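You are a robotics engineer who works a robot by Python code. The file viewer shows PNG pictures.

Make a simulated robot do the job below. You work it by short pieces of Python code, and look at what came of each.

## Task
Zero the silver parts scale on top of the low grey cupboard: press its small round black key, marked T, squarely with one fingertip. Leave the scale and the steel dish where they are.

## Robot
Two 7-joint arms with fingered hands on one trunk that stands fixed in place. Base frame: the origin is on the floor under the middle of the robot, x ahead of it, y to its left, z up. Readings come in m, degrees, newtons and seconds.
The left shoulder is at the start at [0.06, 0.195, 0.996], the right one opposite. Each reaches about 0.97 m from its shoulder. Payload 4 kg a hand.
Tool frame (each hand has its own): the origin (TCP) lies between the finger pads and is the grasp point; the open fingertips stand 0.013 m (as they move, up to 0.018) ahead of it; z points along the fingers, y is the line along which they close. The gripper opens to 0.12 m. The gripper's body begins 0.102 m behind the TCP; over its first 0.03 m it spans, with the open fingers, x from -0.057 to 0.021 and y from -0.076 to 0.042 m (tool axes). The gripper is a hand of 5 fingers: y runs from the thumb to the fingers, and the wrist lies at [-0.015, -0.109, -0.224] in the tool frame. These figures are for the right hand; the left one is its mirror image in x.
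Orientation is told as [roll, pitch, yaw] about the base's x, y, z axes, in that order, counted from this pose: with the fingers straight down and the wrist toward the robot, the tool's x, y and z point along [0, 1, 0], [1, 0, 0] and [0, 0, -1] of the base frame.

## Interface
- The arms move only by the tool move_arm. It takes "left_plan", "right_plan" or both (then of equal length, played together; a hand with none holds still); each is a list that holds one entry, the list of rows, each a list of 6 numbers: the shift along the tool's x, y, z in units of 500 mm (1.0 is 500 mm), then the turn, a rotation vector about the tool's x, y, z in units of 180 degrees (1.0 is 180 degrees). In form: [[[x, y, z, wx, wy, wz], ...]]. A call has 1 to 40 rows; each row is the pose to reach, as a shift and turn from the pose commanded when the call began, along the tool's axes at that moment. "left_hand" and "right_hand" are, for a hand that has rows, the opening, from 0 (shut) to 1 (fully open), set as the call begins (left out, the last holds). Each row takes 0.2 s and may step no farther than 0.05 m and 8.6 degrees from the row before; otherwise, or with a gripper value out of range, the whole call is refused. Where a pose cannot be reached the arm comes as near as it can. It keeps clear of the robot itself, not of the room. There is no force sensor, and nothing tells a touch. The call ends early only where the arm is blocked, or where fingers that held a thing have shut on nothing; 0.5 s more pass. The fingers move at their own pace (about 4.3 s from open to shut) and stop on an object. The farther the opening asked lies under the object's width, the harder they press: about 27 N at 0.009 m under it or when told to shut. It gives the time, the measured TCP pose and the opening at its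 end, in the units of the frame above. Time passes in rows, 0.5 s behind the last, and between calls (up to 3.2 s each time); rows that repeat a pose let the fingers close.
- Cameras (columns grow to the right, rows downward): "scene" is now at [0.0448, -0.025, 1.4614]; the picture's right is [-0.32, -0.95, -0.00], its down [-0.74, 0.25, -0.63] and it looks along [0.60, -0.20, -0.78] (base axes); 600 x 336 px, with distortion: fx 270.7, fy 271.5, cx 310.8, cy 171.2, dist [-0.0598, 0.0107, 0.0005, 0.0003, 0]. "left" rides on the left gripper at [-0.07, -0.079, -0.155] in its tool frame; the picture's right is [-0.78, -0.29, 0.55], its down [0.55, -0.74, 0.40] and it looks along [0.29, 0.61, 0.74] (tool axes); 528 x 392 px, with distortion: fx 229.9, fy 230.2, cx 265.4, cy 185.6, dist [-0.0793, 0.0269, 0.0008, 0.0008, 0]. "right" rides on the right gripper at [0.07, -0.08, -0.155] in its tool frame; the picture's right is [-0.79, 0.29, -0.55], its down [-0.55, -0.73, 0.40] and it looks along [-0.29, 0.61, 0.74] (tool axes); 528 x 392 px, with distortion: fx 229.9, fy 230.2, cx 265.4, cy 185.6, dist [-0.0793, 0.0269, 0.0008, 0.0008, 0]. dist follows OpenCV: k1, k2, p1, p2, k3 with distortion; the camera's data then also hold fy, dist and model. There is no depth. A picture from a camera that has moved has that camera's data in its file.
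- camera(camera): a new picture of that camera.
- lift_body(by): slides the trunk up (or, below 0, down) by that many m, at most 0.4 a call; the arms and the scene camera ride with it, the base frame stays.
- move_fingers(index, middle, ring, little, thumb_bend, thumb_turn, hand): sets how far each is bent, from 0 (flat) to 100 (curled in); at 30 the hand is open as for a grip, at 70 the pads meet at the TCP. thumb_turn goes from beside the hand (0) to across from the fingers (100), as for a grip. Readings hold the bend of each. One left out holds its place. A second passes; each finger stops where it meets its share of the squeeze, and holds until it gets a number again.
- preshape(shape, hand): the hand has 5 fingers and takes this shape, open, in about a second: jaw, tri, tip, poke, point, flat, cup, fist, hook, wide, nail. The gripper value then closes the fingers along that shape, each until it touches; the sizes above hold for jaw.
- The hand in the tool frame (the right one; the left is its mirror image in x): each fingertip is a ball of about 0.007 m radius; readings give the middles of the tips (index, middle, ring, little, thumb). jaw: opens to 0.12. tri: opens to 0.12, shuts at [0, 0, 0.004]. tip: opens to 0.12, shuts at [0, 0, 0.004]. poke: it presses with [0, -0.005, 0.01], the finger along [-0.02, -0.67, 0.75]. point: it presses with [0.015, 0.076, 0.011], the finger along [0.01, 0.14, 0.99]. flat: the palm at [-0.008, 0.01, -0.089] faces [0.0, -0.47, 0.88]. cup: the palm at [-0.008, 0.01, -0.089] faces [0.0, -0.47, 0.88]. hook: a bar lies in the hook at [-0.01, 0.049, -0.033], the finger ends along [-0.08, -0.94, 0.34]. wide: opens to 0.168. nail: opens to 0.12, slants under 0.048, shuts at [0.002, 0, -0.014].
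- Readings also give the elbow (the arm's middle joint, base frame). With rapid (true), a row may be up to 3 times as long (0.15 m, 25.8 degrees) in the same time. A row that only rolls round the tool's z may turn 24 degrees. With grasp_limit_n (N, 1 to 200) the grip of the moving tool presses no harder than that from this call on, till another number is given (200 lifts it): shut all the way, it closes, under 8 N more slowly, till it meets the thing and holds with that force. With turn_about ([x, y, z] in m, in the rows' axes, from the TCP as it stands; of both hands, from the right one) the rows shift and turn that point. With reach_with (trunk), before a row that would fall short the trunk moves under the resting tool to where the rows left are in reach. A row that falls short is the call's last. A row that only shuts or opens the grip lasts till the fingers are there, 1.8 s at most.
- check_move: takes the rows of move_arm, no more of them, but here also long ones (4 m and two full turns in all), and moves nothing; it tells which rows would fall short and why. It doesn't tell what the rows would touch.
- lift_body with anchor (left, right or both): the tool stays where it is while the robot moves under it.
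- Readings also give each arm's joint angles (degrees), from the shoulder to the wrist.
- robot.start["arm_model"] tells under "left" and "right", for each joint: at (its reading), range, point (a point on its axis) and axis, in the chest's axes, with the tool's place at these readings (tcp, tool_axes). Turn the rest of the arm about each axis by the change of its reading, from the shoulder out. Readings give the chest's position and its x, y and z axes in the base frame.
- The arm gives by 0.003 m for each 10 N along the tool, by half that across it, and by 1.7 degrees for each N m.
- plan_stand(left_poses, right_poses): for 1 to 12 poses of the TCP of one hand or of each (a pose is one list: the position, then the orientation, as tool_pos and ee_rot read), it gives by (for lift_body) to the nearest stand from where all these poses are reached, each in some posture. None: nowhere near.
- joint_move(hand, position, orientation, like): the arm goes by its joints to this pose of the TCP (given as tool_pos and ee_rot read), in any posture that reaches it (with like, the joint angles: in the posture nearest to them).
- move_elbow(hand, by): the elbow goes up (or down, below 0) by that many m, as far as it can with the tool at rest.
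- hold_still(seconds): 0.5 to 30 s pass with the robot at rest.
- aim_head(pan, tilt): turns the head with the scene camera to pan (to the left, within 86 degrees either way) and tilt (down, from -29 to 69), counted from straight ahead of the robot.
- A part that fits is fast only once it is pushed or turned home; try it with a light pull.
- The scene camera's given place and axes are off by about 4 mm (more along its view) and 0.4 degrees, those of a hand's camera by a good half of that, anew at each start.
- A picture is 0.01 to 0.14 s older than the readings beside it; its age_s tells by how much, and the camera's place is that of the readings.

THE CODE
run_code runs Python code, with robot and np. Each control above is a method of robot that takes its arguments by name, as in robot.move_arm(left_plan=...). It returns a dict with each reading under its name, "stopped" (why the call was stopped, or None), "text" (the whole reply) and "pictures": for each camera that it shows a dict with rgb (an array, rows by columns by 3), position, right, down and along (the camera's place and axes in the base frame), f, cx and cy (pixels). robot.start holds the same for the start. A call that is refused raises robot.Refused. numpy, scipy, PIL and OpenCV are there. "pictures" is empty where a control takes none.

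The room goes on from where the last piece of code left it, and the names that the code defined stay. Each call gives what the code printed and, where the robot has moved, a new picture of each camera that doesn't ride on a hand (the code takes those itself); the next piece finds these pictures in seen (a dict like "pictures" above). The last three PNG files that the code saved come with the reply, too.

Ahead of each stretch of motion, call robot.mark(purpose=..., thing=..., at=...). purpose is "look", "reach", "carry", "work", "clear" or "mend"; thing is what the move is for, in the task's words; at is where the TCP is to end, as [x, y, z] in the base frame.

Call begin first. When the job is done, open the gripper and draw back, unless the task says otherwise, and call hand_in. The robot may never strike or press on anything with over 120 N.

Request:
begin()

```text
The code runs in /workdir/runs/start0.
t: 0.0
left_tool_pos: [0.6273, 0.1127, 1.0084]
left_ee_rot: [0.0, 0.1, 0.0]
left_finger_gap: 0.1198
left_shape: jaw
left_bend: [30.0, 30.0, 30.0, 30.0, 30.0, 97.0]
left_fingertips: [[-0.0058, 0.0674, 0.0053], [0.0106, 0.0674, 0.0051], [0.0282, 0.0683, 0.0006], [0.0435, 0.0695, -0.0178], [0.0002, -0.0679, 0.0025]]
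left_joint angles: [-28.0, 16.8, -6.7, 107.9, -50.7, 35.7, 52.4]
left_elbow: [0.1876, 0.2509, 1.3244]
right_tool_pos: [0.4398, -0.356, 0.9986]
right_ee_rot: [0.0, 0.1, 0.0]
right_finger_gap: 0.1197
right_shape: jaw
right_bend: [30.0, 30.0, 30.0, 30.0, 30.0, 97.0]
right_fingertips: [[0.0067, 0.0669, 0.0048], [-0.0108, 0.0666, 0.0052], [-0.028, 0.0688, -0.0006], [-0.043, 0.0698, -0.0179], [0.0003, -0.0677, 0.0019]]
right_joint angles: [10.7, -17.9, 4.0, 129.8, -21.6, 30.0, 1.8]
right_elbow: [-0.0107, -0.2993, 1.3264]
trunk travel left (down, up): [-0.418, 0.172]
chest position: [0.002, -0.0002, 0.9953]
chest axes: [[1.0, 0.0, -0.0012], [0.0, 1.0, 0.0005], [0.0012, -0.0005, 1.0]]
head pan, tilt: [-18.4, 50.9]
at 0 s; pictures: scene
```

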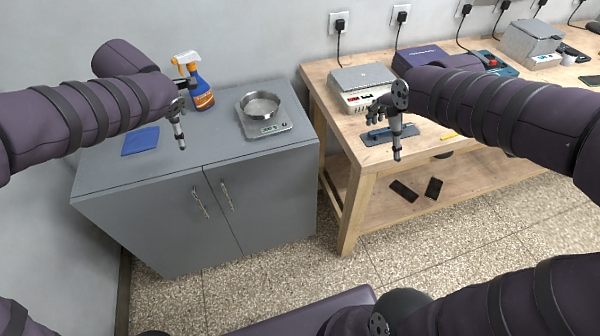

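```python
from PIL import Image
import cv2
print(robot.start.keys())
print(robot.start['arm_model'])
P={}
for c in ['scene','left','right']:
    r=robot.camera(camera=c)
    P[c]=r['pictures'][c]
    print(c,{k:v for k,v in P[c].items() if k!='rgb'})
im=Image.fromarray(P['scene']['rgb']); im.crop((215,70,315,160)).resize((1000,900),Image.BICUBIC).save('a.png')
Image.fromarray(P['left']['rgb']).resize((1056,784),Image.BICUBIC).save('b.png')
Image.fromarray(P['right']['rgb']).resize((1056,784),Image.BICUBIC).save('c.png')
```

```text
dict_keys(['stopped', 'text', 't', 'left_tool_pos', 'left_ee_rot', 'left_finger_gap', 'left_shape', 'left_bend', 'left_fingertips', 'left_joint angles', 'left_elbow', 'right_tool_pos', 'right_ee_rot', 'right_finger_gap', 'right_shape', 'right_bend', 'right_fingertips', 'right_joint angles', 'right_elbow', 'trunk travel left (down, up)', 'chest position', 'chest axes', 'head pan, tilt', 'pictures', 'arm_model'])
{'left': {'at': [-27.98, 16.76, -6.68, 107.88, -50.66, 35.72, 52.44], 'range': [[-129.0, 129.0], [-84.0, 118.0], [-147.0, 147.0], [2.0, 147.0], [-164.0, 164.0], [-115.0, 115.0], [-172.0, 172.0]], 'point': [[0.059, 0.1381, -0.1558], [0.0588, 0.1951, 0.0003], [0.0856, 0.2164, 0.1003], [0.1818, 0.2503, 0.3279], [0.2888, 0.2003, 0.3111], [0.5159, 0.1286, 0.2379], [0.5581, 0.1287, 0.1821]], 'axis': [[-0.0011, 0.3434, 0.9392], [0.4695, 0.8294, -0.3027], [-0.2535, -0.2017, -0.9461], [0.3679, 0.8844, -0.2872], [-0.7736, 0.4625, 0.4332], [0.6323, 0.6092, 0.4787], [-0.6033, -0.0006, 0.7976]], 'slides': [False, False, False, False, False, False, False], 'tcp': [0.6249, 0.1138, 0.0144], 'tool_axes': [[0.0001, 1.0, 0.0008], [1.0, -0.0001, 0.0018], [0.0018, 0.0008, -1.0]]}, 'right': {'at': [10.72, -17.93, 4.03, 129.82, -21.56, 29.95, 1.85], 'range':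 [[-129.0, 129.0], [-84.0, 118.0], [-147.0, 147.0], [2.0, 147.0], [-164.0, 164.0], [-115.0, 115.0], [-172.0, 172.0]], 'point': [[0.059, -0.1372, -0.1557], [0.0588, -0.1942, 0.0004], [0.0267, -0.2229, 0.097], [-0.0126, -0.2978, 0.3317], [0.1057, -0.3088, 0.32], [0.3287, -0.3698, 0.2274], [0.3709, -0.3699, 0.1715]], 'axis': [[0.0011, 0.3425, -0.9395], [0.1856, 0.9231, 0.3367], [-0.3037, -0.272, 0.9131], [0.1195, 0.9399, 0.3197], [0.9205, 0.0158, -0.3905], [-0.0256, 0.9995, -0.0199], [0.6028, -0.0004, -0.7979]], 'slides': [False, False, False, False, False, False, False], 'tcp': [0.4376, -0.355, 0.0038], 'tool_axes': [[0.0001, 1.0, -0.0005], [1.0, -0.0001, 0.0012], [0.0012, -0.0005, -1.0]]}}
scene {'position': array([ 0.0448, -0.025 ,  1.4614]), 'right': array([-3.161e-01, -9.487e-01, -1.000e-04]), 'down': array([-0.7369,  0.2455, -0.6299]), 'along': array([ 0.5976, -0.199 , -0.7767]), 'f': 270.7, 'cx': 310.8, 'cy': 171.2, 'fy': 271.5, 'dist': array([-0.0598,  0.0107,  0.0005,  0.0003,  0.    ]), 'model': 'radial', 'age_s': 0.048}
left {'position': array([0.5483, 0.0417, 1.1644]), 'right': array([-0.2908, -0.7839, -0.5484]), 'down': array([-0.7355,  0.5499, -0.3959]), 'along': array([ 0.6119,  0.2882, -0.7365]), 'f': 229.9, 'cx': 265.4, 'cy': 185.6, 'fy': 230.2, 'dist': array([-0.0793,  0.0269,  0.0008,  0.0008,  0.    ]), 'model': 'radial', 'age_s': 0.051}
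right {'position': array([ 0.3612, -0.2868,  1.1509]), 'right': array([ 0.2913, -0.7852,  0.5463]), 'down': array([-0.7352, -0.5491, -0.3973]), 'along': array([ 0.6121, -0.2859, -0.7373]), 'f': 229.9, 'cx': 265.4, 'cy': 185.6, 'fy': 230.2, 'dist': array([-0.0793,  0.0269,  0.0008,  0.0008,  0.    ]), 'model': 'radial', 'age_s': 0.035}
at 0 s; pictures: a.png, b.png, c.png
```

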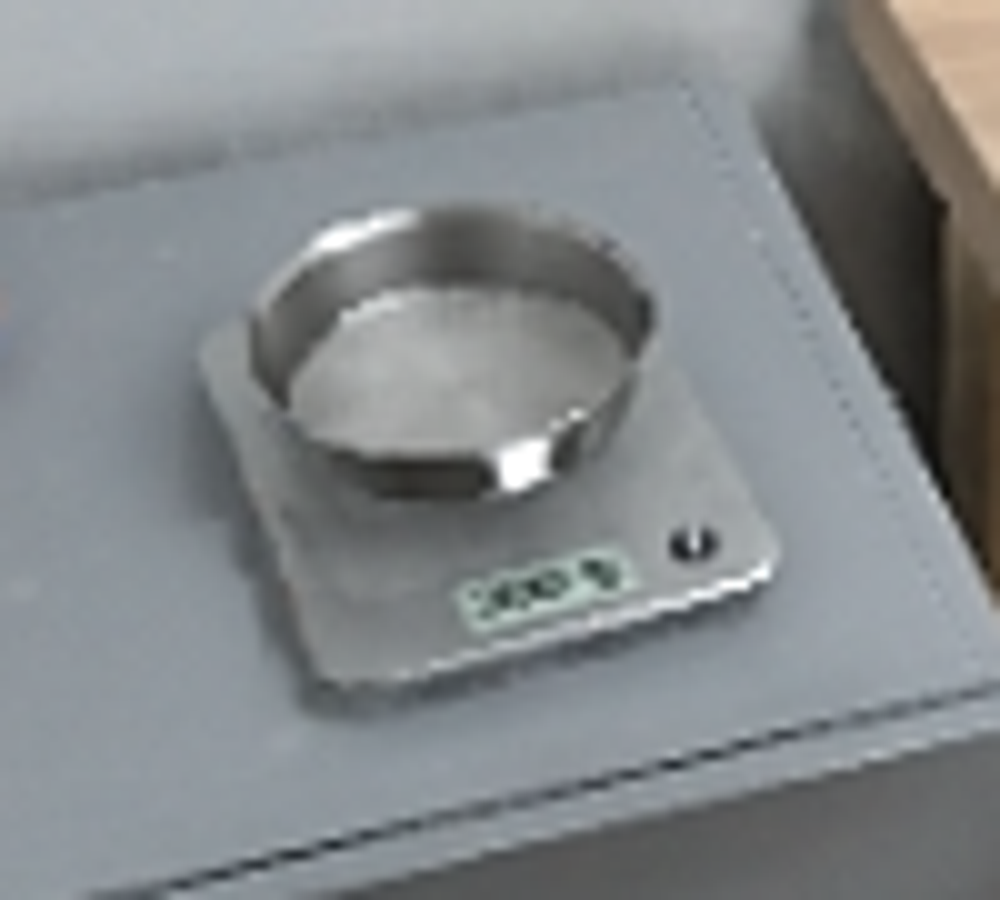

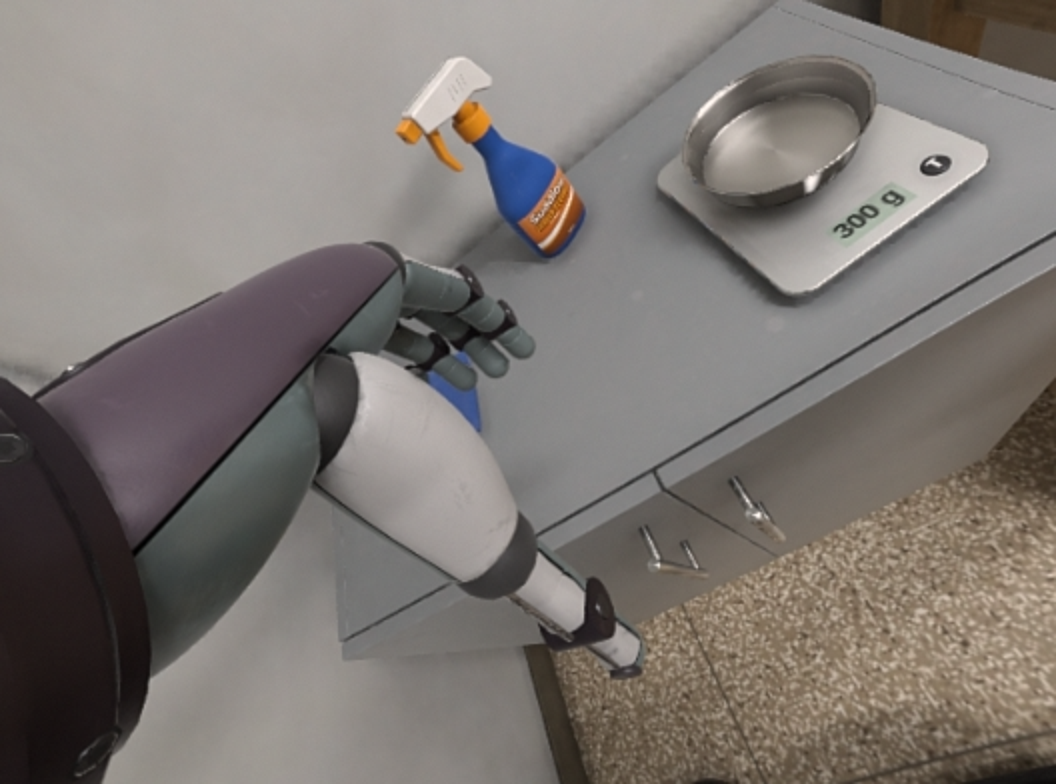

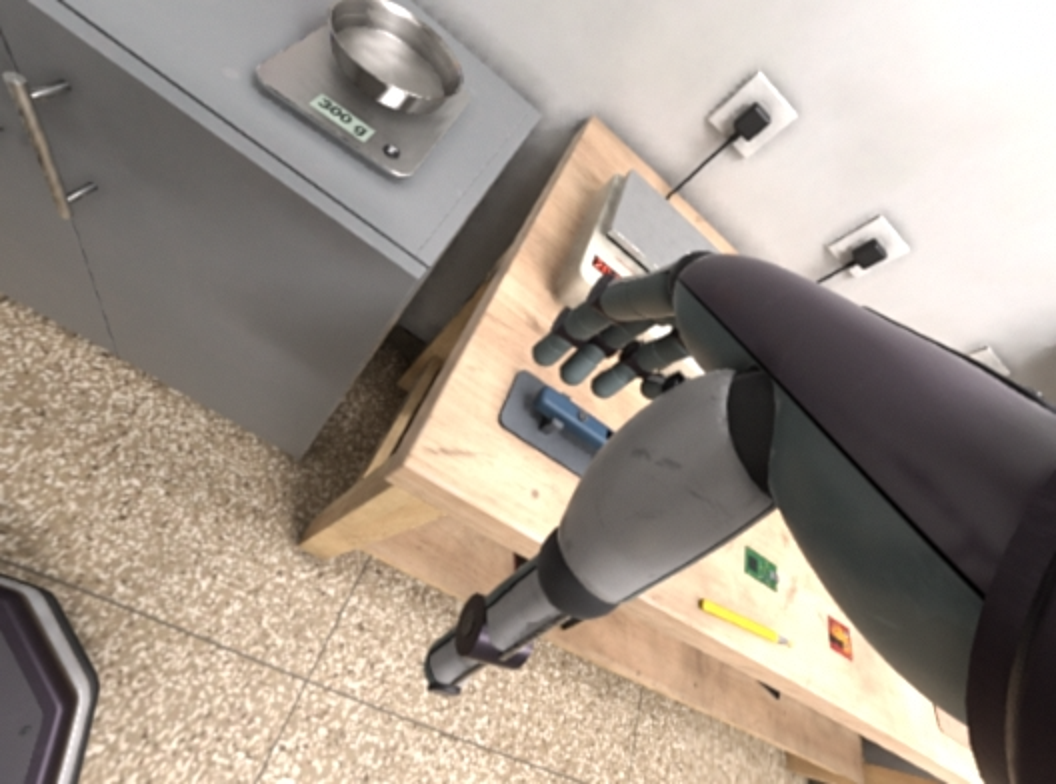

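```python
def ray(p,uv):
    K=np.array([[p['f'],0,p['cx']],[0,p['fy'],p['cy']],[0,0,1]])
    n=cv2.undistortPointsIter(np.array([[uv]],float),K,np.array(p['dist']),None,None,(3,100,1e-9))[0,0]
    d=p['right']*n[0]+p['down']*n[1]+p['along']
    return np.array(p['position']),d/np.linalg.norm(d)
def proj(p,X):
    K=np.array([[p['f'],0,p['cx']],[0,p['fy'],p['cy']],[0,0,1]])
    R=np.array([p['right'],p['down'],p['along']])
    x=(np.atleast_2d(X)-p['position'])@R.T
    return cv2.projectPoints(x,np.zeros(3),np.zeros(3),K,np.array(p['dist']))[0][:,0]
def tri(rs):
    A=sum(np.eye(3)-np.outer(d,d) for o,d in rs); b=sum((np.eye(3)-np.outer(d,d))@o for o,d in rs)
    X=np.linalg.solve(A,b)
    return X,[np.linalg.norm(np.cross(X-o,d)) for o,d in rs]
def crop(p,c,h,s):
    x0,y0=int(c[0]-h),int(c[1]-h)
    return Image.fromarray(p['rgb']).crop((x0,y0,x0+2*h,y0+2*h)).resize((2*h*s,2*h*s),Image.BICUBIC),(x0,y0)
cs={'scene':(284,124),'left':(467,82),'right':(195,75)}
W=Image.new('RGB',(1440,480))
for i,(k,c) in enumerate(cs.items()):
    im,o=crop(P[k],c,12,20); W.paste(im,(480*i,0)); print(k,o)
W.save('a.png')
uv={'scene':(283.9,123.9),'left':(467.2,81.8),'right':(195.3,74.9)}
print(tri([ray(P[k],uv[k]) for k in uv]))
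import itertools
for a,b in itertools.combinations(uv,2): print(a,b,tri([ray(P[k],uv[k]) for k in (a,b)]))
```

```text
scene (272, 112)
left (455, 70)
right (183, 63)
(array([ 0.76920922, -0.17589613,  0.8248167 ]), [np.float64(0.010011860371326575), np.float64(0.006511064688225571), np.float64(0.0049924349666039605)])
scene left (array([ 0.75329856, -0.16521456,  0.84437609]), [np.float64(0.005565983046386772), np.float64(0.005565983046386738)])
scene right (array([ 0.80054157, -0.17194651,  0.796724  ]), [np.float64(9.966243528432549e-05), np.float64(9.966243528413854e-05)])
left right (array([ 0.76866115, -0.18154925,  0.82524483]), [np.float64(0.0022803651255595848), np.float64(0.002280365125559557)])
at 0 s; pictures: a.png
```

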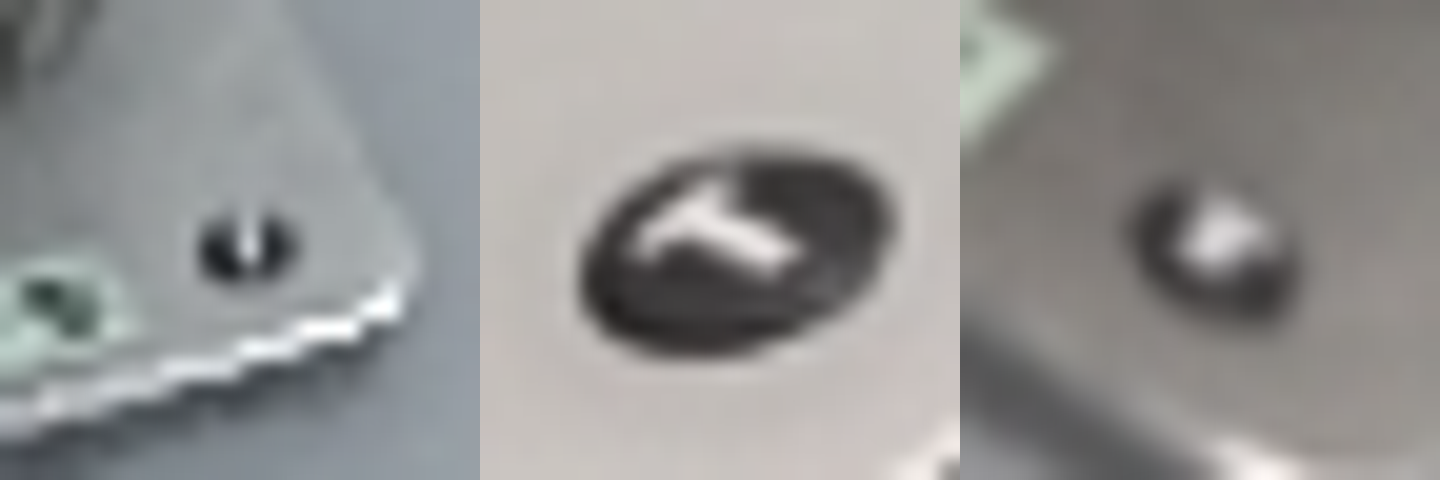

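```python
from scipy.spatial.transform import Rotation as Rot, Slerp
R0=np.array([[0,1,0],[1,0,0],[0,0,-1]],float).T
def Rof(rpy): return Rot.from_euler('xyz',rpy,degrees=True).as_matrix()@R0
def onz(p,uv,z):
    o,d=ray(p,uv); return o+d*(z-o[2])/d[2]
# scale corners
for n,l,r in [('FL',(397,147),(128,36)),('FR',(494,79),(200,88))]:
    print(n,tri([ray(P['left'],l),ray(P['right'],r)]))
# key size
print([onz(P['left'],(455+x/20-.5,70+y/20-.5),0.825).round(4) for x,y in [(100,280),(415,215),(240,150),(240,355)]])
for z in (0.85,0.86,0.87):
  for k,pts in {'left':[(342,72),(350,50),(380,33),(410,28),(436,38),(437,55),(420,80),(390,95),(360,96)],'scene':[(239.5,103),(247,93),(260,90),(275,93.5),(280,101),(273,111),(258,115),(245,112)]}.items():
    Q=np.array([onz(P[k],u,z) for u in pts])[:,:2]
    s=np.linalg.lstsq(np.c_[2*Q,np.ones(len(Q))],(Q**2).sum(1),rcond=None)[0]
    print(z,k,s[:2],np.sqrt(s[2]+s[:2]@s[:2]))
def rows(p0,Ra,p1,Rb,n,ease=True):
    out=[]; rv=Rot.from_matrix(Ra.T@Rb).as_rotvec()
    for i in range(1,n+1):
        t=i/n; s=t*t*(3-2*t) if ease else t
        out.append([*map(float,Ra.T@(p1-p0)*s/0.5),*map(float,rv*s/np.pi)])
    return out
fd=np.array([0.01,0.14,0.99]); fd/=np.linalg.norm(fd)
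Rp=Rof([-0.5,8,0]); print(Rp@fd)
tip=np.array([0.015,0.076,0.011])
key=np.array([0.769,-0.180,0.826])
hover=key+[0,0,0.06]-Rp@tip
p0=np.array(robot.start['right_tool_pos']); Ra=Rof(robot.start['right_ee_rot'])
print(hover)
rw=rows(p0,Ra,hover,Rp,12)+rows(p0,Ra,hover-[0,0,0.07],Rp,1)
print(robot.check_move(right_plan=[rw])['text'])
```

```text
FL (array([ 0.74242684, -0.04927725,  0.8223141 ]), [np.float64(0.002024293682221717), np.float64(0.002024293682221795)])
FR (array([ 0.7512175 , -0.20494608,  0.81999753]), [np.float64(0.0024064639259396667), np.float64(0.002406463925939545)])
[array([ 0.7763, -0.1762,  0.825 ]), array([ 0.7659, -0.1907,  0.825 ]), array([ 0.7791, -0.1891,  0.825 ]), array([ 0.764 , -0.1765,  0.825 ])]
0.85 left [ 0.88768143 -0.12946959] 0.08008371321002661
0.85 scene [ 0.88800655 -0.10605216] 0.07550532997126184
0.86 left [ 0.87688686 -0.12402526] 0.0775365213140347
0.86 scene [ 0.87421515 -0.10472648] 0.07427037200640643
0.87 left [ 0.86609228 -0.11858094] 0.07498932941804444
0.87 scene [ 0.86042374 -0.10340079] 0.07303541404155028
[ 8.49345915e-04  1.36048514e-03 -9.99998714e-01]
[ 0.69528869 -0.19490344  0.90759931]
every row is in reach
right fingertips at the last pose, as now bent (base frame): [[0.76, -0.188, 0.824], [0.76, -0.205, 0.825], [0.762, -0.222, 0.83], [0.765, -0.237, 0.847], [0.628, -0.194, 0.846]]
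at 0 s; pictures: scene
```

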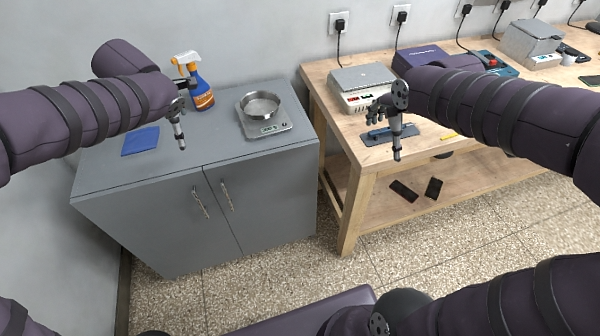

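```python
tc=tri([ray(P['scene'],(362,167)),ray(P['right'],(201,232))]); print('bench corner',tc)
assert tc[0][2]<0.86
hover=key+[0,0,0.05]-Rp@tip
robot.mark(purpose='reach',thing='T key of the silver parts scale',at=hover.tolist())
r=robot.preshape(shape='point',hand='right'); print(r['right_fingertips'],r['right_bend'])
r=robot.move_arm(right_plan=[rows(p0,Ra,hover,Rp,12)]); print(r['text'])
cmd=hover.copy()
H={c:robot.camera(camera=c)['pictures'][c] for c in ['scene','left','right']}; rH=r
Image.fromarray(H['left']['rgb']).resize((1056,784),Image.BICUBIC).save('b.png')
Image.fromarray(H['right']['rgb']).resize((1056,784),Image.BICUBIC).save('c.png')
```

```text
bench corner (array([ 0.48788717, -0.33991896,  0.8367748 ]), [np.float64(0.00521141989095214), np.float64(0.005211419890952003)])
[[0.0136, 0.0784, 0.0026], [-0.0088, -0.0143, -0.0621], [-0.0239, -0.0135, -0.0701], [-0.0376, -0.0133, -0.0746], [0.0204, 0.0476, -0.0285]] [23.0, 96.0, 98.0, 97.0, 89.0, 61.0]
t: 5.3
left_tool_pos: [0.6274, 0.1128, 1.0086]
left_ee_rot: [0.0, 0.2, 0.0]
left_finger_gap: 0.1198
left_shape: jaw
left_bend: [30.0, 30.0, 30.0, 30.0, 30.0, 97.0]
left_fingertips: [[-0.0058, 0.0674, 0.0053], [0.0106, 0.0674, 0.0051], [0.0282, 0.0683, 0.0006], [0.0435, 0.0695, -0.0178], [0.0002, -0.0679, 0.0025]]
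left_joint angles: [-28.1, 16.6, -6.6, 107.9, -50.6, 35.9, 52.4]
left_elbow: [0.1859, 0.2493, 1.3235]
right_tool_pos: [0.6935, -0.1951, 0.8998]
right_ee_rot: [-0.5, 8.1, -0.2]
right_finger_gap: 0.0
right_shape: point
right_bend: [25.0, 100.0, 100.0, 100.0, 98.0, 88.0]
right_fingertips: [[0.0141, 0.0744, 0.0049], [-0.0094, -0.0113, -0.0693], [-0.0246, -0.0133, -0.0738], [-0.0355, -0.0119, -0.079], [0.0198, 0.0457, -0.03]]
right_joint angles: [4.0, 32.3, 16.3, 95.2, -55.2, 37.9, 42.7]
right_elbow: [0.2799, -0.2934, 1.2566]
right joints allow a turn about the tool's z of: [110.0, -100.0]
trunk travel left (down, up): [-0.418, 0.172]
chest position: [0.0024, -0.0005, 0.9965]
chest axes: [[1.0, 0.0, -0.0021], [0.0, 1.0, 0.0002], [0.0021, -0.0002, 1.0]]
head pan, tilt: [-18.4, 50.9]
at 5 s; pictures: scene, b.png, c.png
```

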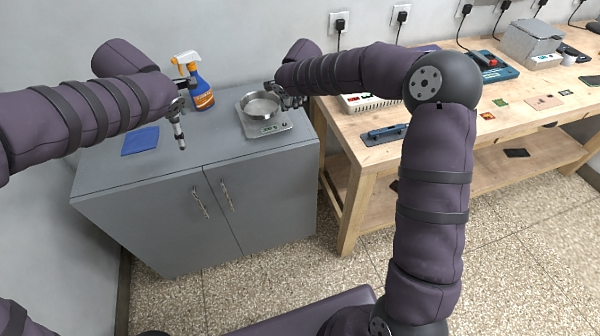

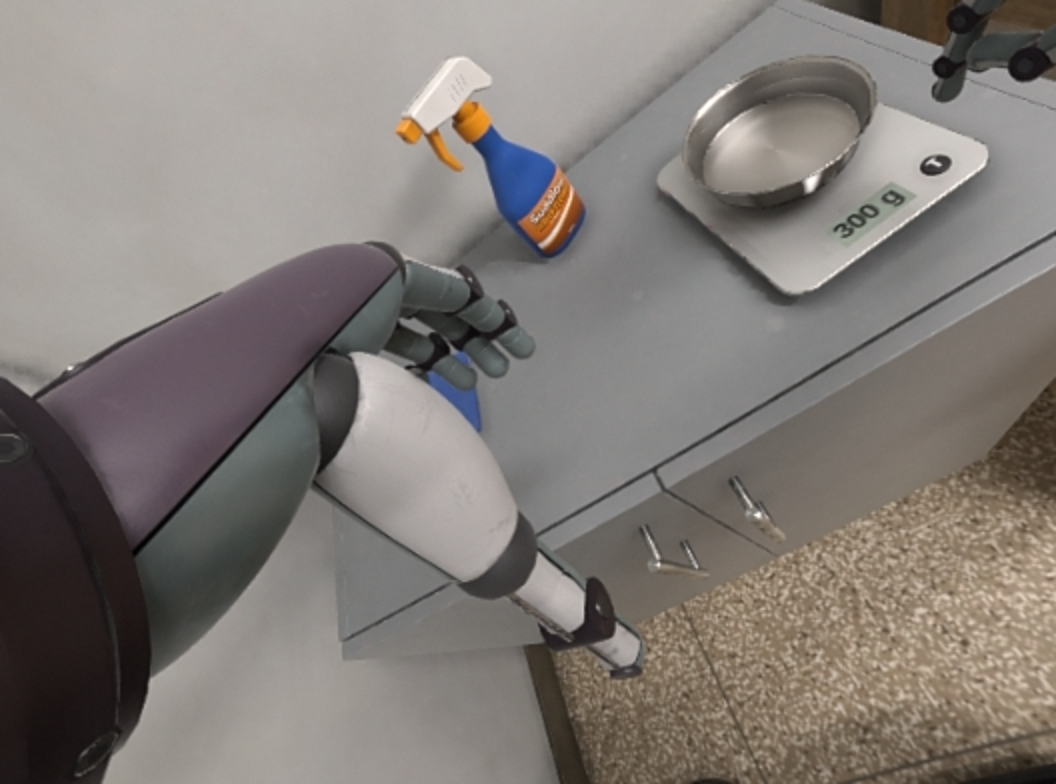

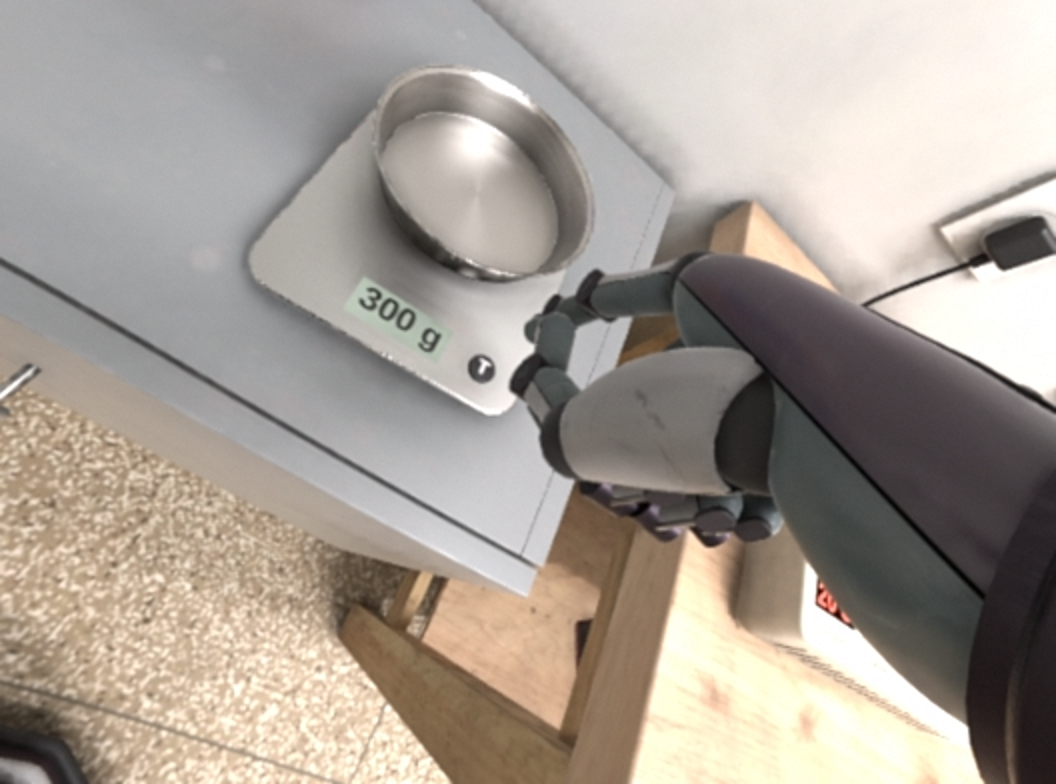

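```python
from PIL import ImageDraw
def tips(r,h): return np.array(r[h+'_tool_pos'])+np.array(r[h+'_fingertips'])@Rof(r[h+'_ee_rot']).T
def view(p,box,s,pts=()):
    im=Image.fromarray(p['rgb']).crop(box).resize(((box[2]-box[0])*s,(box[3]-box[1])*s),Image.BICUBIC); d=ImageDraw.Draw(im)
    for X in pts:
        v=X-p['position']; v/=np.linalg.norm(v); a=np.cross(v,[0,0,1]); a/=np.linalg.norm(a); b=np.cross(v,a)
        C=np.array([X+0.007*(a*np.cos(t)+b*np.sin(t)) for t in np.linspace(0,2*np.pi,30)])
        q=(proj(p,C)+.5-box[:2])*s; d.line([tuple(x) for x in q],fill=(255,0,0))
    return im
print(tips(rH,'right'))
view(H['left'],(405,20,505,130),10,tips(rH,'right')[[0,4]]).save('a.png')
view(H['right'],(165,125,295,210),10,tips(rH,'right')[[0,4]]).save('b.png')
W=Image.new('RGB',(1400,700)); W.paste(view(P['right'],(255,140,325,210),10,tips(robot.start,'right')),(0,0)); W.paste(view(P['left'],(205,135,275,205),10,tips(robot.start,'left')),(700,0)); W.save('c.png')
```

```text
[[ 0.76649866 -0.18129803  0.8843442 ]
 [ 0.69205768 -0.20388991  0.97007942]
 [ 0.69067745 -0.21904534  0.97494748]
 [ 0.69277164 -0.22990692  0.97999232]
 [ 0.74301634 -0.17521168  0.92288933]]
at 5 s; pictures: a.png, b.png, c.png
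```

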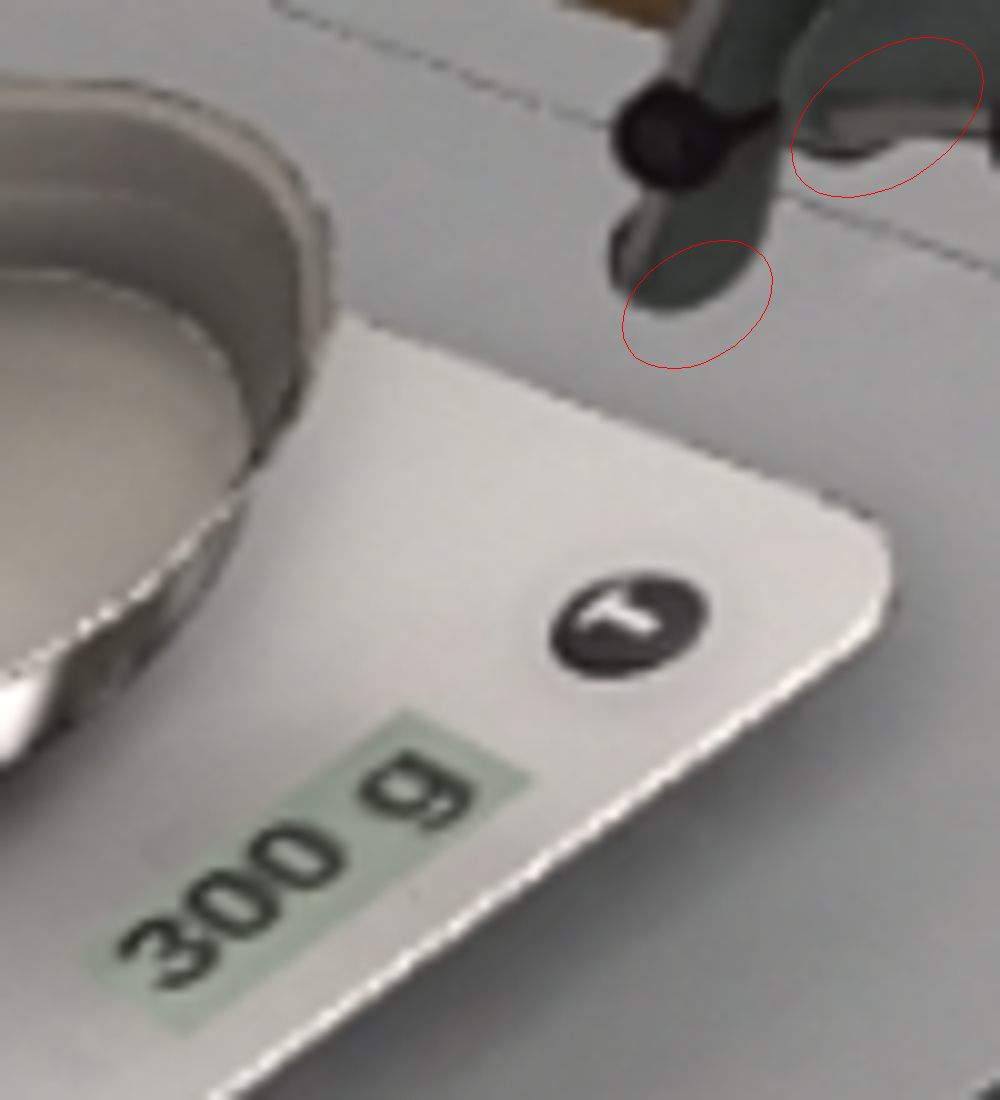

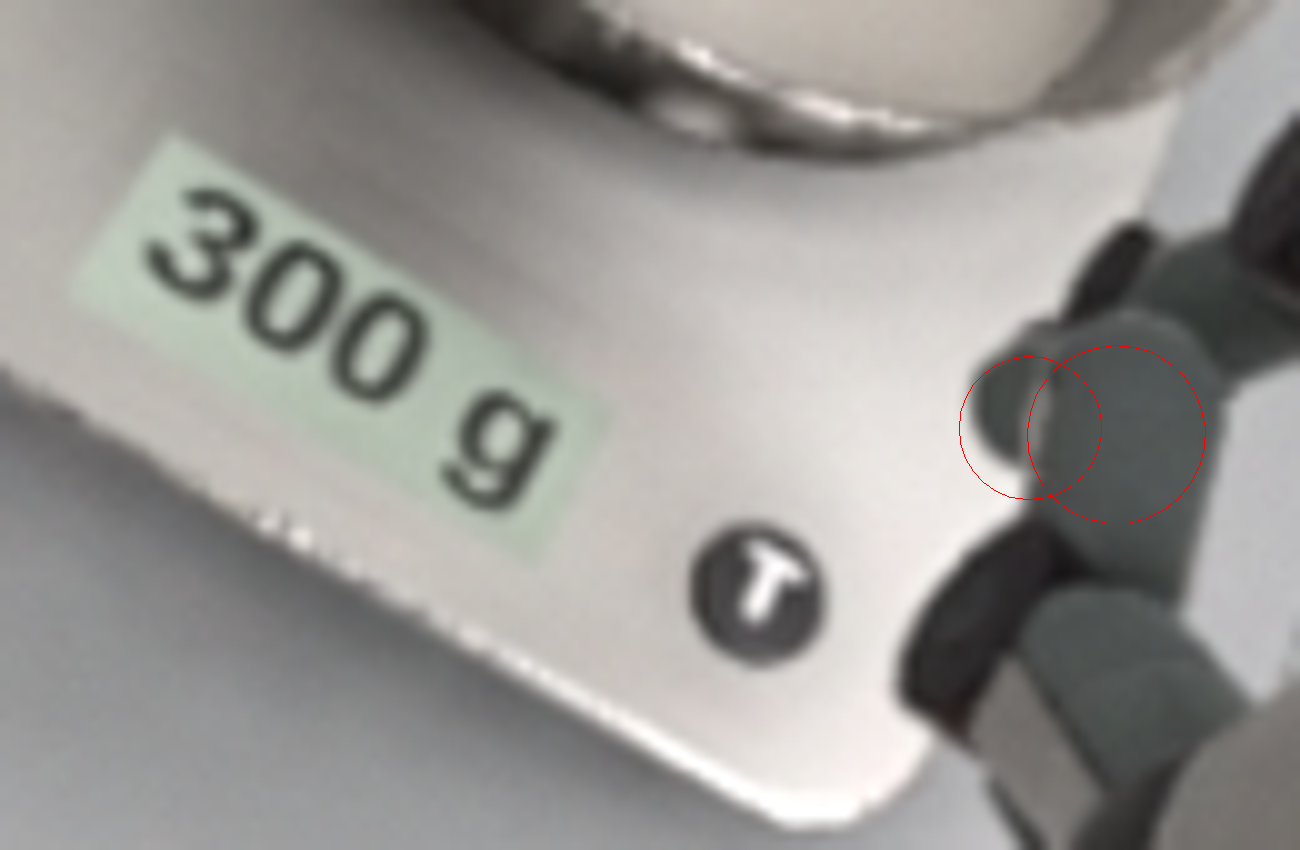

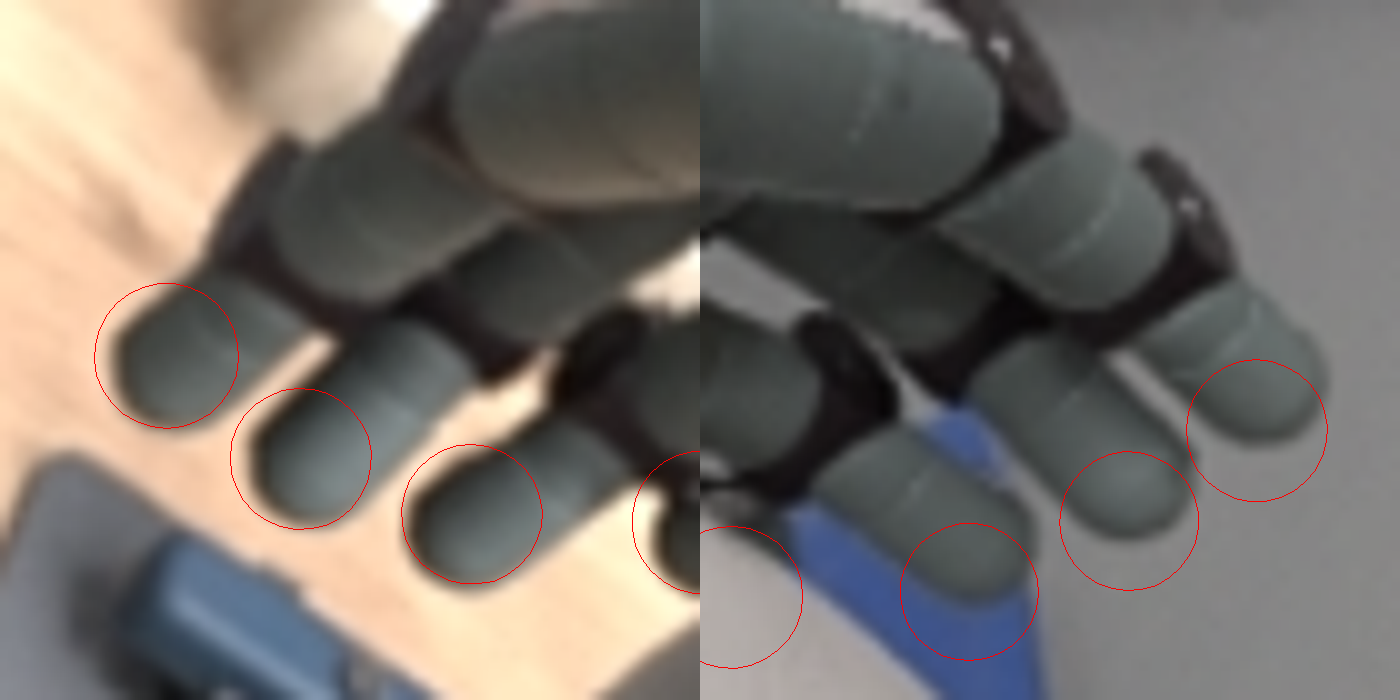

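```python
view(P['right'],(100,10,280,150),7).save('a.png')
view(H['right'],(80,70,350,310),5).save('b.png')
view(P['scene'],(220,70,330,155),11).save('c.png')
```

```text
at 5 s; pictures: a.png, b.png, c.png
```

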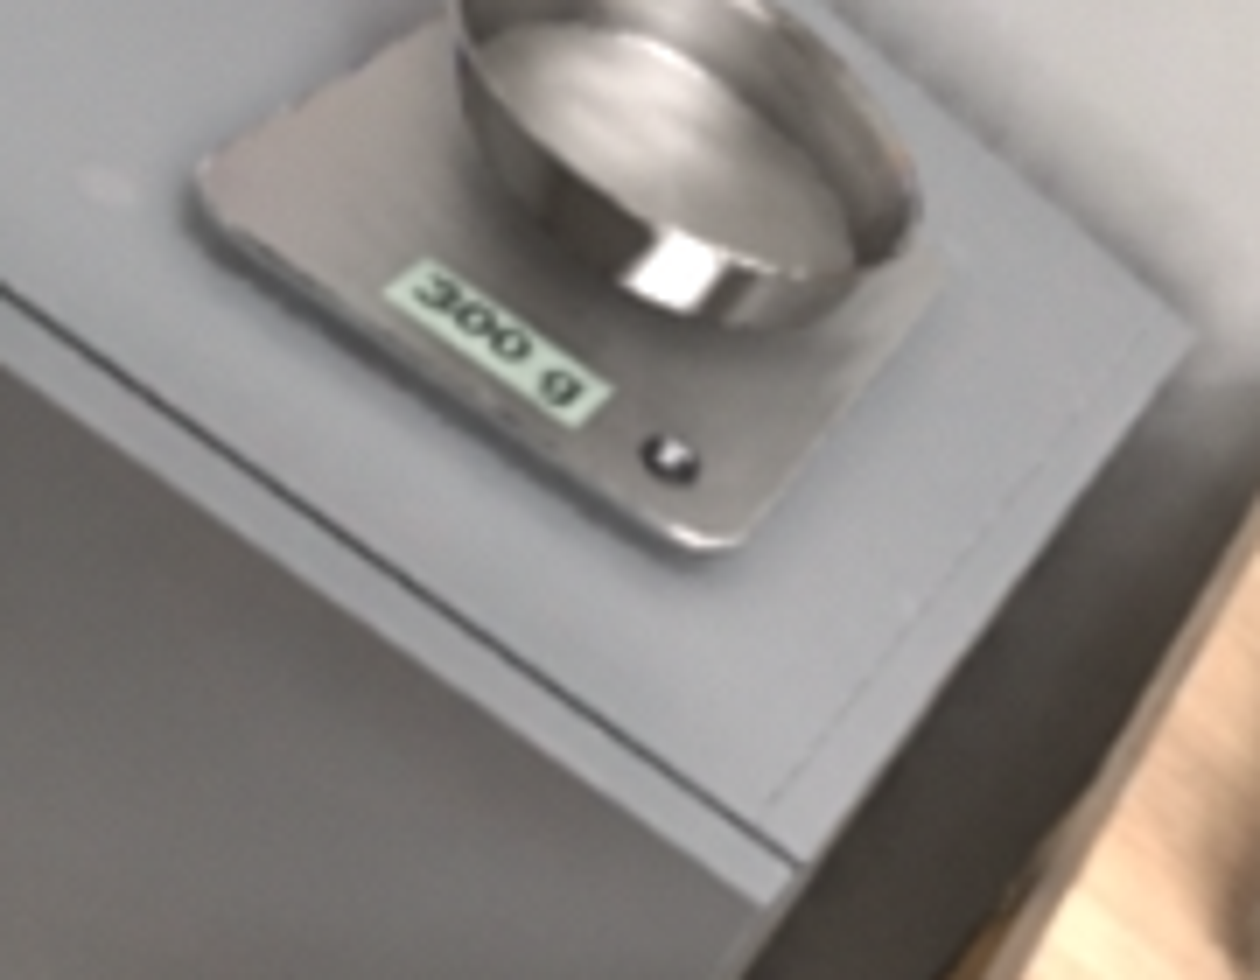

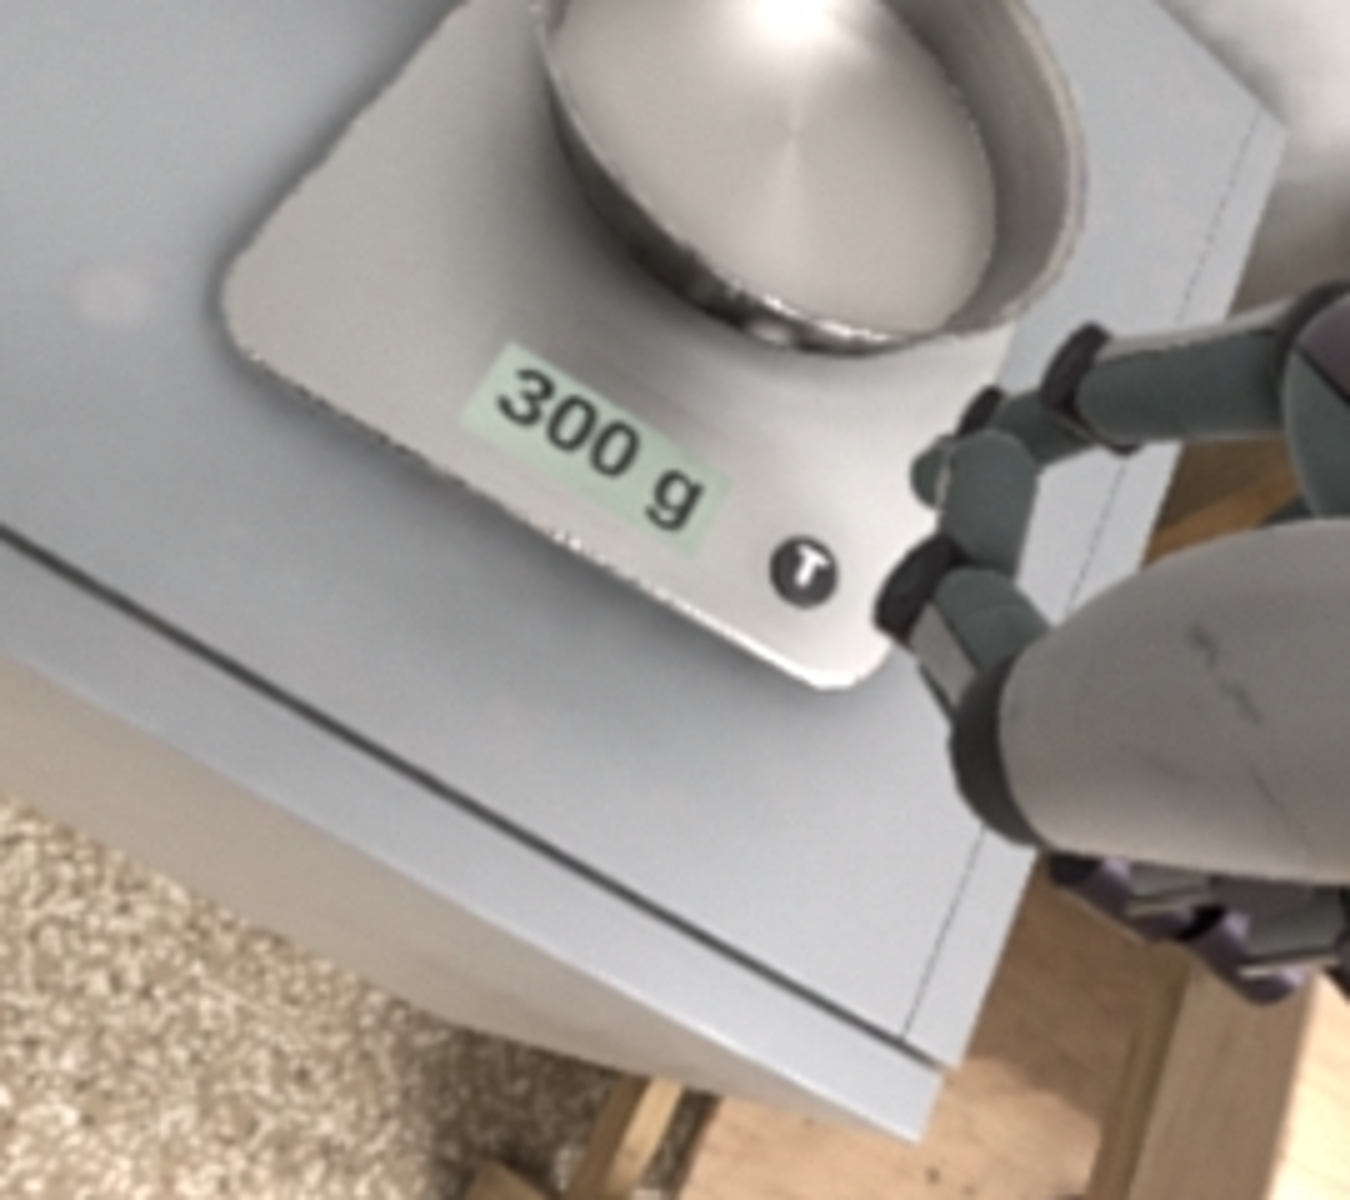

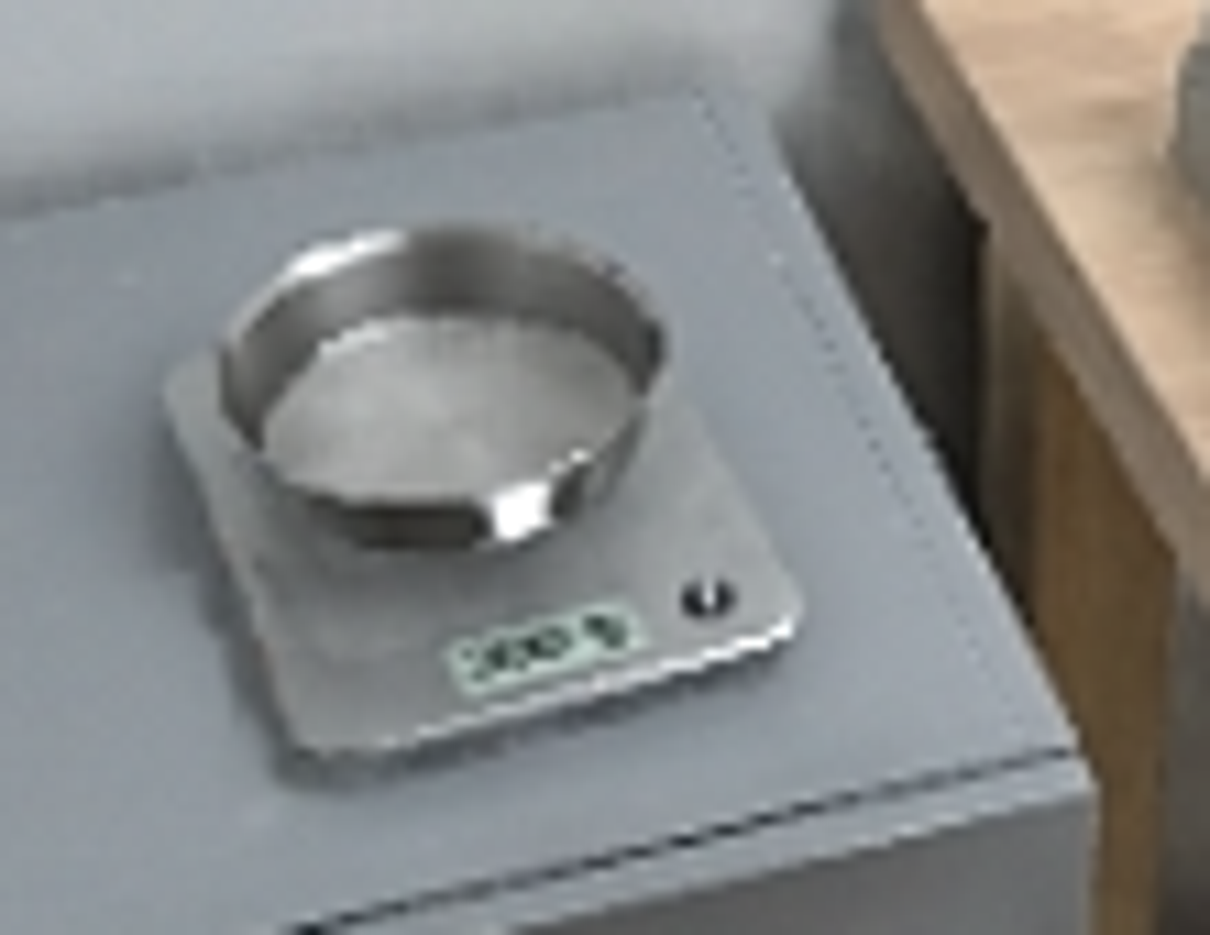

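```python
from scipy.optimize import least_squares
def cv(o,s,d): return {k:np.array(o)+np.array(v)/s-.5 for k,v in d.items()}
V={'HL':(H['left'],'left'),'PL':(P['left'],'left'),'HR':(H['right'],'right'),'PR':(P['right'],'right'),'S':(P['scene'],'scene')}
O={'HL':{**cv((405,20),10,dict(key=(627,616),TL=(78,968),TR=(408,708),BR=(536,778),BL=(188,1037),z1=(232,905),z2=(290,858),g=(405,785))),**cv((0,0),2,dict(spot=(777,324)))},
'HR':{**cv((165,125),10,dict(key=(763,585),TL=(172,133),TR=(615,408),BR=(535,565),BL=(70,293),z1=(293,298),z2=(382,352),g=(510,432))),**cv((80,70),5,dict(spot=(113,293),cf=(918,1143),cb=(1290,125),cg=(945,1068)))},
'PR':cv((100,10),7,dict(key=(673,455),TL=(420,257),TR=(615,385),BR=(582,428),BL=(380,295),z1=(472,320),z2=(507,343),g=(562,384),spot=(108,187),cf=(768,908),cb=(1197,335),cg=(803,867))),
'S':cv((220,70),11,dict(key=(708,594),TL=(442,645),TR=(630,597),BR=(652,645),BL=(462,700),spot=(260,815),cf=(1095,793),cg=(1078,750)))}
FT=[('PR',tips(robot.start,'right')[i],np.array((255,140))+np.array(v)/10-.5) for i,v in enumerate([(180,362),(316,461),(476,520)])]
FT+=[('PL',tips(robot.start,'left')[i],np.array((205,135))+np.array(v)/10-.5) for i,v in enumerate([(558,376),(428,474),(268,536)])]
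FT+=[('HL',tips(rH,'right')[0],np.array((405,20))+np.array((690,250))/10-.5),('HR',tips(rH,'right')[0],np.array((165,125))+np.array((1040,405))/10-.5)]
names=list(O['HR']); cams=['left','right','scene']
def corr(p,e):
    R=np.array([p['right'],p['down'],p['along']]).T
    R2=R@Rot.from_rotvec(e[3:]).as_matrix()
    return {**p,'position':p['position']+R@e[:3],'right':R2[:,0],'down':R2[:,1],'along':R2[:,2]}
X0=np.array([tri([ray(V[v][0],O[v][n]) for v in O if n in O[v]])[0] for n in names])
def res(x,wf):
    E=dict(zip(cams,x[:18].reshape(3,6))); X=dict(zip(names,x[18:].reshape(-1,3))); out=[]
    C={v:corr(p,E[c]) for v,(p,c) in V.items()}
    for v in O:
        for n,u in O[v].items(): out+=list((proj(C[v],X[n])[0]-u)/0.6)
    for v,Xt,u in FT: out+=list((proj(C[v],Xt)[0]-u)*wf)
    for c in cams:
        s=1 if c=='scene' else .6
        out+=list(E[c][:3]/(.004*s))+list(E[c][3:]/np.radians(.4*s))
    return np.array(out)
for wf in (0,0.7):
    s=least_squares(res,np.r_[np.zeros(18),X0.ravel()],args=(wf,),x_scale=0.001)
    print(wf,s.cost,s.x[:18].reshape(3,6).round(4)); print(dict(zip(names,s.x[18:].reshape(-1,3).round(4).tolist())))
    print(np.sqrt(np.diag(np.linalg.inv(s.jac.T@s.jac)))[18:21])
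print(s.fun.round(1))
E=dict(zip(cams,s.x[:18].reshape(3,6)))
print('right only',tri([ray(V[v][0],O[v]['key']) for v in ('HR','PR')]))
print('tip seen',tri([ray(corr(V[v][0],E[V[v][1]]),u) for v,_,u in FT[-2:]]),tips(rH,'right')[0])
```

```text
0 13.926805310027799 [[-0.001   0.0023  0.0003 -0.0016 -0.0012  0.0027]
 [ 0.0012 -0.0006  0.0004  0.      0.0013 -0.0022]
 [ 0.0038 -0.0009  0.0006  0.0018  0.0106  0.0023]]
{'key': [0.77, -0.181, 0.8238], 'TL': [0.7743, -0.0958, 0.8223], 'TR': [0.7792, -0.1551, 0.8225], 'BR': [0.7573, -0.1573, 0.8203], 'BL': [0.752, -0.098, 0.8211], 'z1': [0.7671, -0.1172, 0.8213], 'z2': [0.7684, -0.1282, 0.8209], 'g': [0.7685, -0.1459, 0.8214], 'spot': [0.7394, -0.0262, 0.8041], 'cf': [0.67, -0.2791, 0.7983], 'cb': [1.0993, -0.2808, 0.7993], 'cg': [0.689, -0.2795, 0.7985]}
[0.00213721 0.00218139 0.00273653]
0.7 17.826056405878067 [[ 0.0001  0.0045  0.0007 -0.0022 -0.0015  0.0024]
 [-0.0009  0.0007  0.0007  0.0003  0.0008 -0.0022]
 [ 0.0037 -0.0003  0.0008 -0.0001  0.0103  0.0022]]
{'key': [0.7681, -0.18, 0.8224], 'TL': [0.7724, -0.0949, 0.8209], 'TR': [0.7773, -0.1541, 0.8211], 'BR': [0.7554, -0.1563, 0.8189], 'BL': [0.7501, -0.097, 0.8197], 'z1': [0.7653, -0.1162, 0.8199], 'z2': [0.7665, -0.1272, 0.8195], 'g': [0.7666, -0.1449, 0.82], 'spot': [0.7376, -0.0253, 0.8027], 'cf': [0.6683, -0.278, 0.7967], 'cb': [1.0972, -0.2795, 0.7977], 'cg': [0.6874, -0.2784, 0.7969]}
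[0.00156734 0.0012098  0.00231598]
[-0.1  0.1 -0.7 -0.9  0.  -0.3 -0.   0.1 -0.2  0.5  0.2  0.4  0.8  0.3
 -0.2 -0.1 -0.8 -0.   0.4  0.2 -1.1  0.4  0.6  0.   1.1  0.1 -0.5  0.
 -0.2 -0.2 -0.5 -0.9 -0.2  0.2  0.1  0.9 -0.  -0.1 -0.4  0.2  0.8 -0.2
 -0.3 -0.2  1.   0.  -1.   0.4 -1.4  0.1  0.8 -0.2  0.6 -0.1  0.8  0.3
  0.4 -0.1  0.2 -0.6 -0.2 -0.   0.6 -0.4 -1.2  0.2  0.   0.3  0.7  0.5
 -1.   0.2 -0.6  0.   1.  -0.8 -0.2 -0.3  0.4 -0.1  0.   0.2 -0.4 -0.9
 -0.5 -0.5  0.3 -0.8  0.1  0.3  0.2 -0.1  0.2  0.6  1.1  0.3 -0.1  1.2
  0.   1.9  0.3 -0.5 -0.4  0.6 -0.4  0.3  0.3  0.1  0.2 -0.5  0.9 -0.1
  0.2 -0.   1.5  0.3]
right only (array([ 0.76905214, -0.18011693,  0.82316698]), [np.float64(0.0004698472093077735), np.float64(0.00046984720930776845)])
tip seen (array([ 0.76787862, -0.18048052,  0.88501461]), [np.float64(9.154897640298604e-05), np.float64(9.154897640302234e-05)]) [ 0.76649866 -0.18129803  0.8843442 ]
at 5 s; pictures: none, as the robot has not moved
```

```python
Rn=Rof(rH['right_ee_rot']); pn=np.array(rH['right_tool_pos'])
dz=[0.006,0.019,0.033,0.044,0.050,0.0535,0.056,0.0578]
fr=[.2,.6,.9,1,1,1,1,1]
D=[np.array([0.0012*f,0.0008*f,-z]) for z,f in zip(dz,fr)]
robot.mark(purpose='work',thing='T key of the silver parts scale',at=(pn+D[-1]).tolist())
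r=robot.move_arm(right_plan=[[[*map(float,Rn.T@d/0.5),0,0,0] for d in D]]); rK=r
print(r['stopped'],r['right_tool_pos'],pn+D[-1],r['right_ee_rot'],r['right_bend'],tips(r,'right')[0])
K={c:robot.camera(camera=c)['pictures'][c] for c in ['left','right']}
view(K['left'],(405,20,505,130),8).save('a.png')
view(K['right'],(175,95,325,205),8).save('b.png')
```

```text
None [0.6963, -0.194, 0.841] [ 0.6947 -0.1943  0.842 ] [-0.5, 8.1, -0.1] [25.0, 100.0, 100.0, 100.0, 98.0, 88.0] [ 0.76927446 -0.18007064  0.8255442 ]
at 7 s; pictures: scene, a.png, b.png
```

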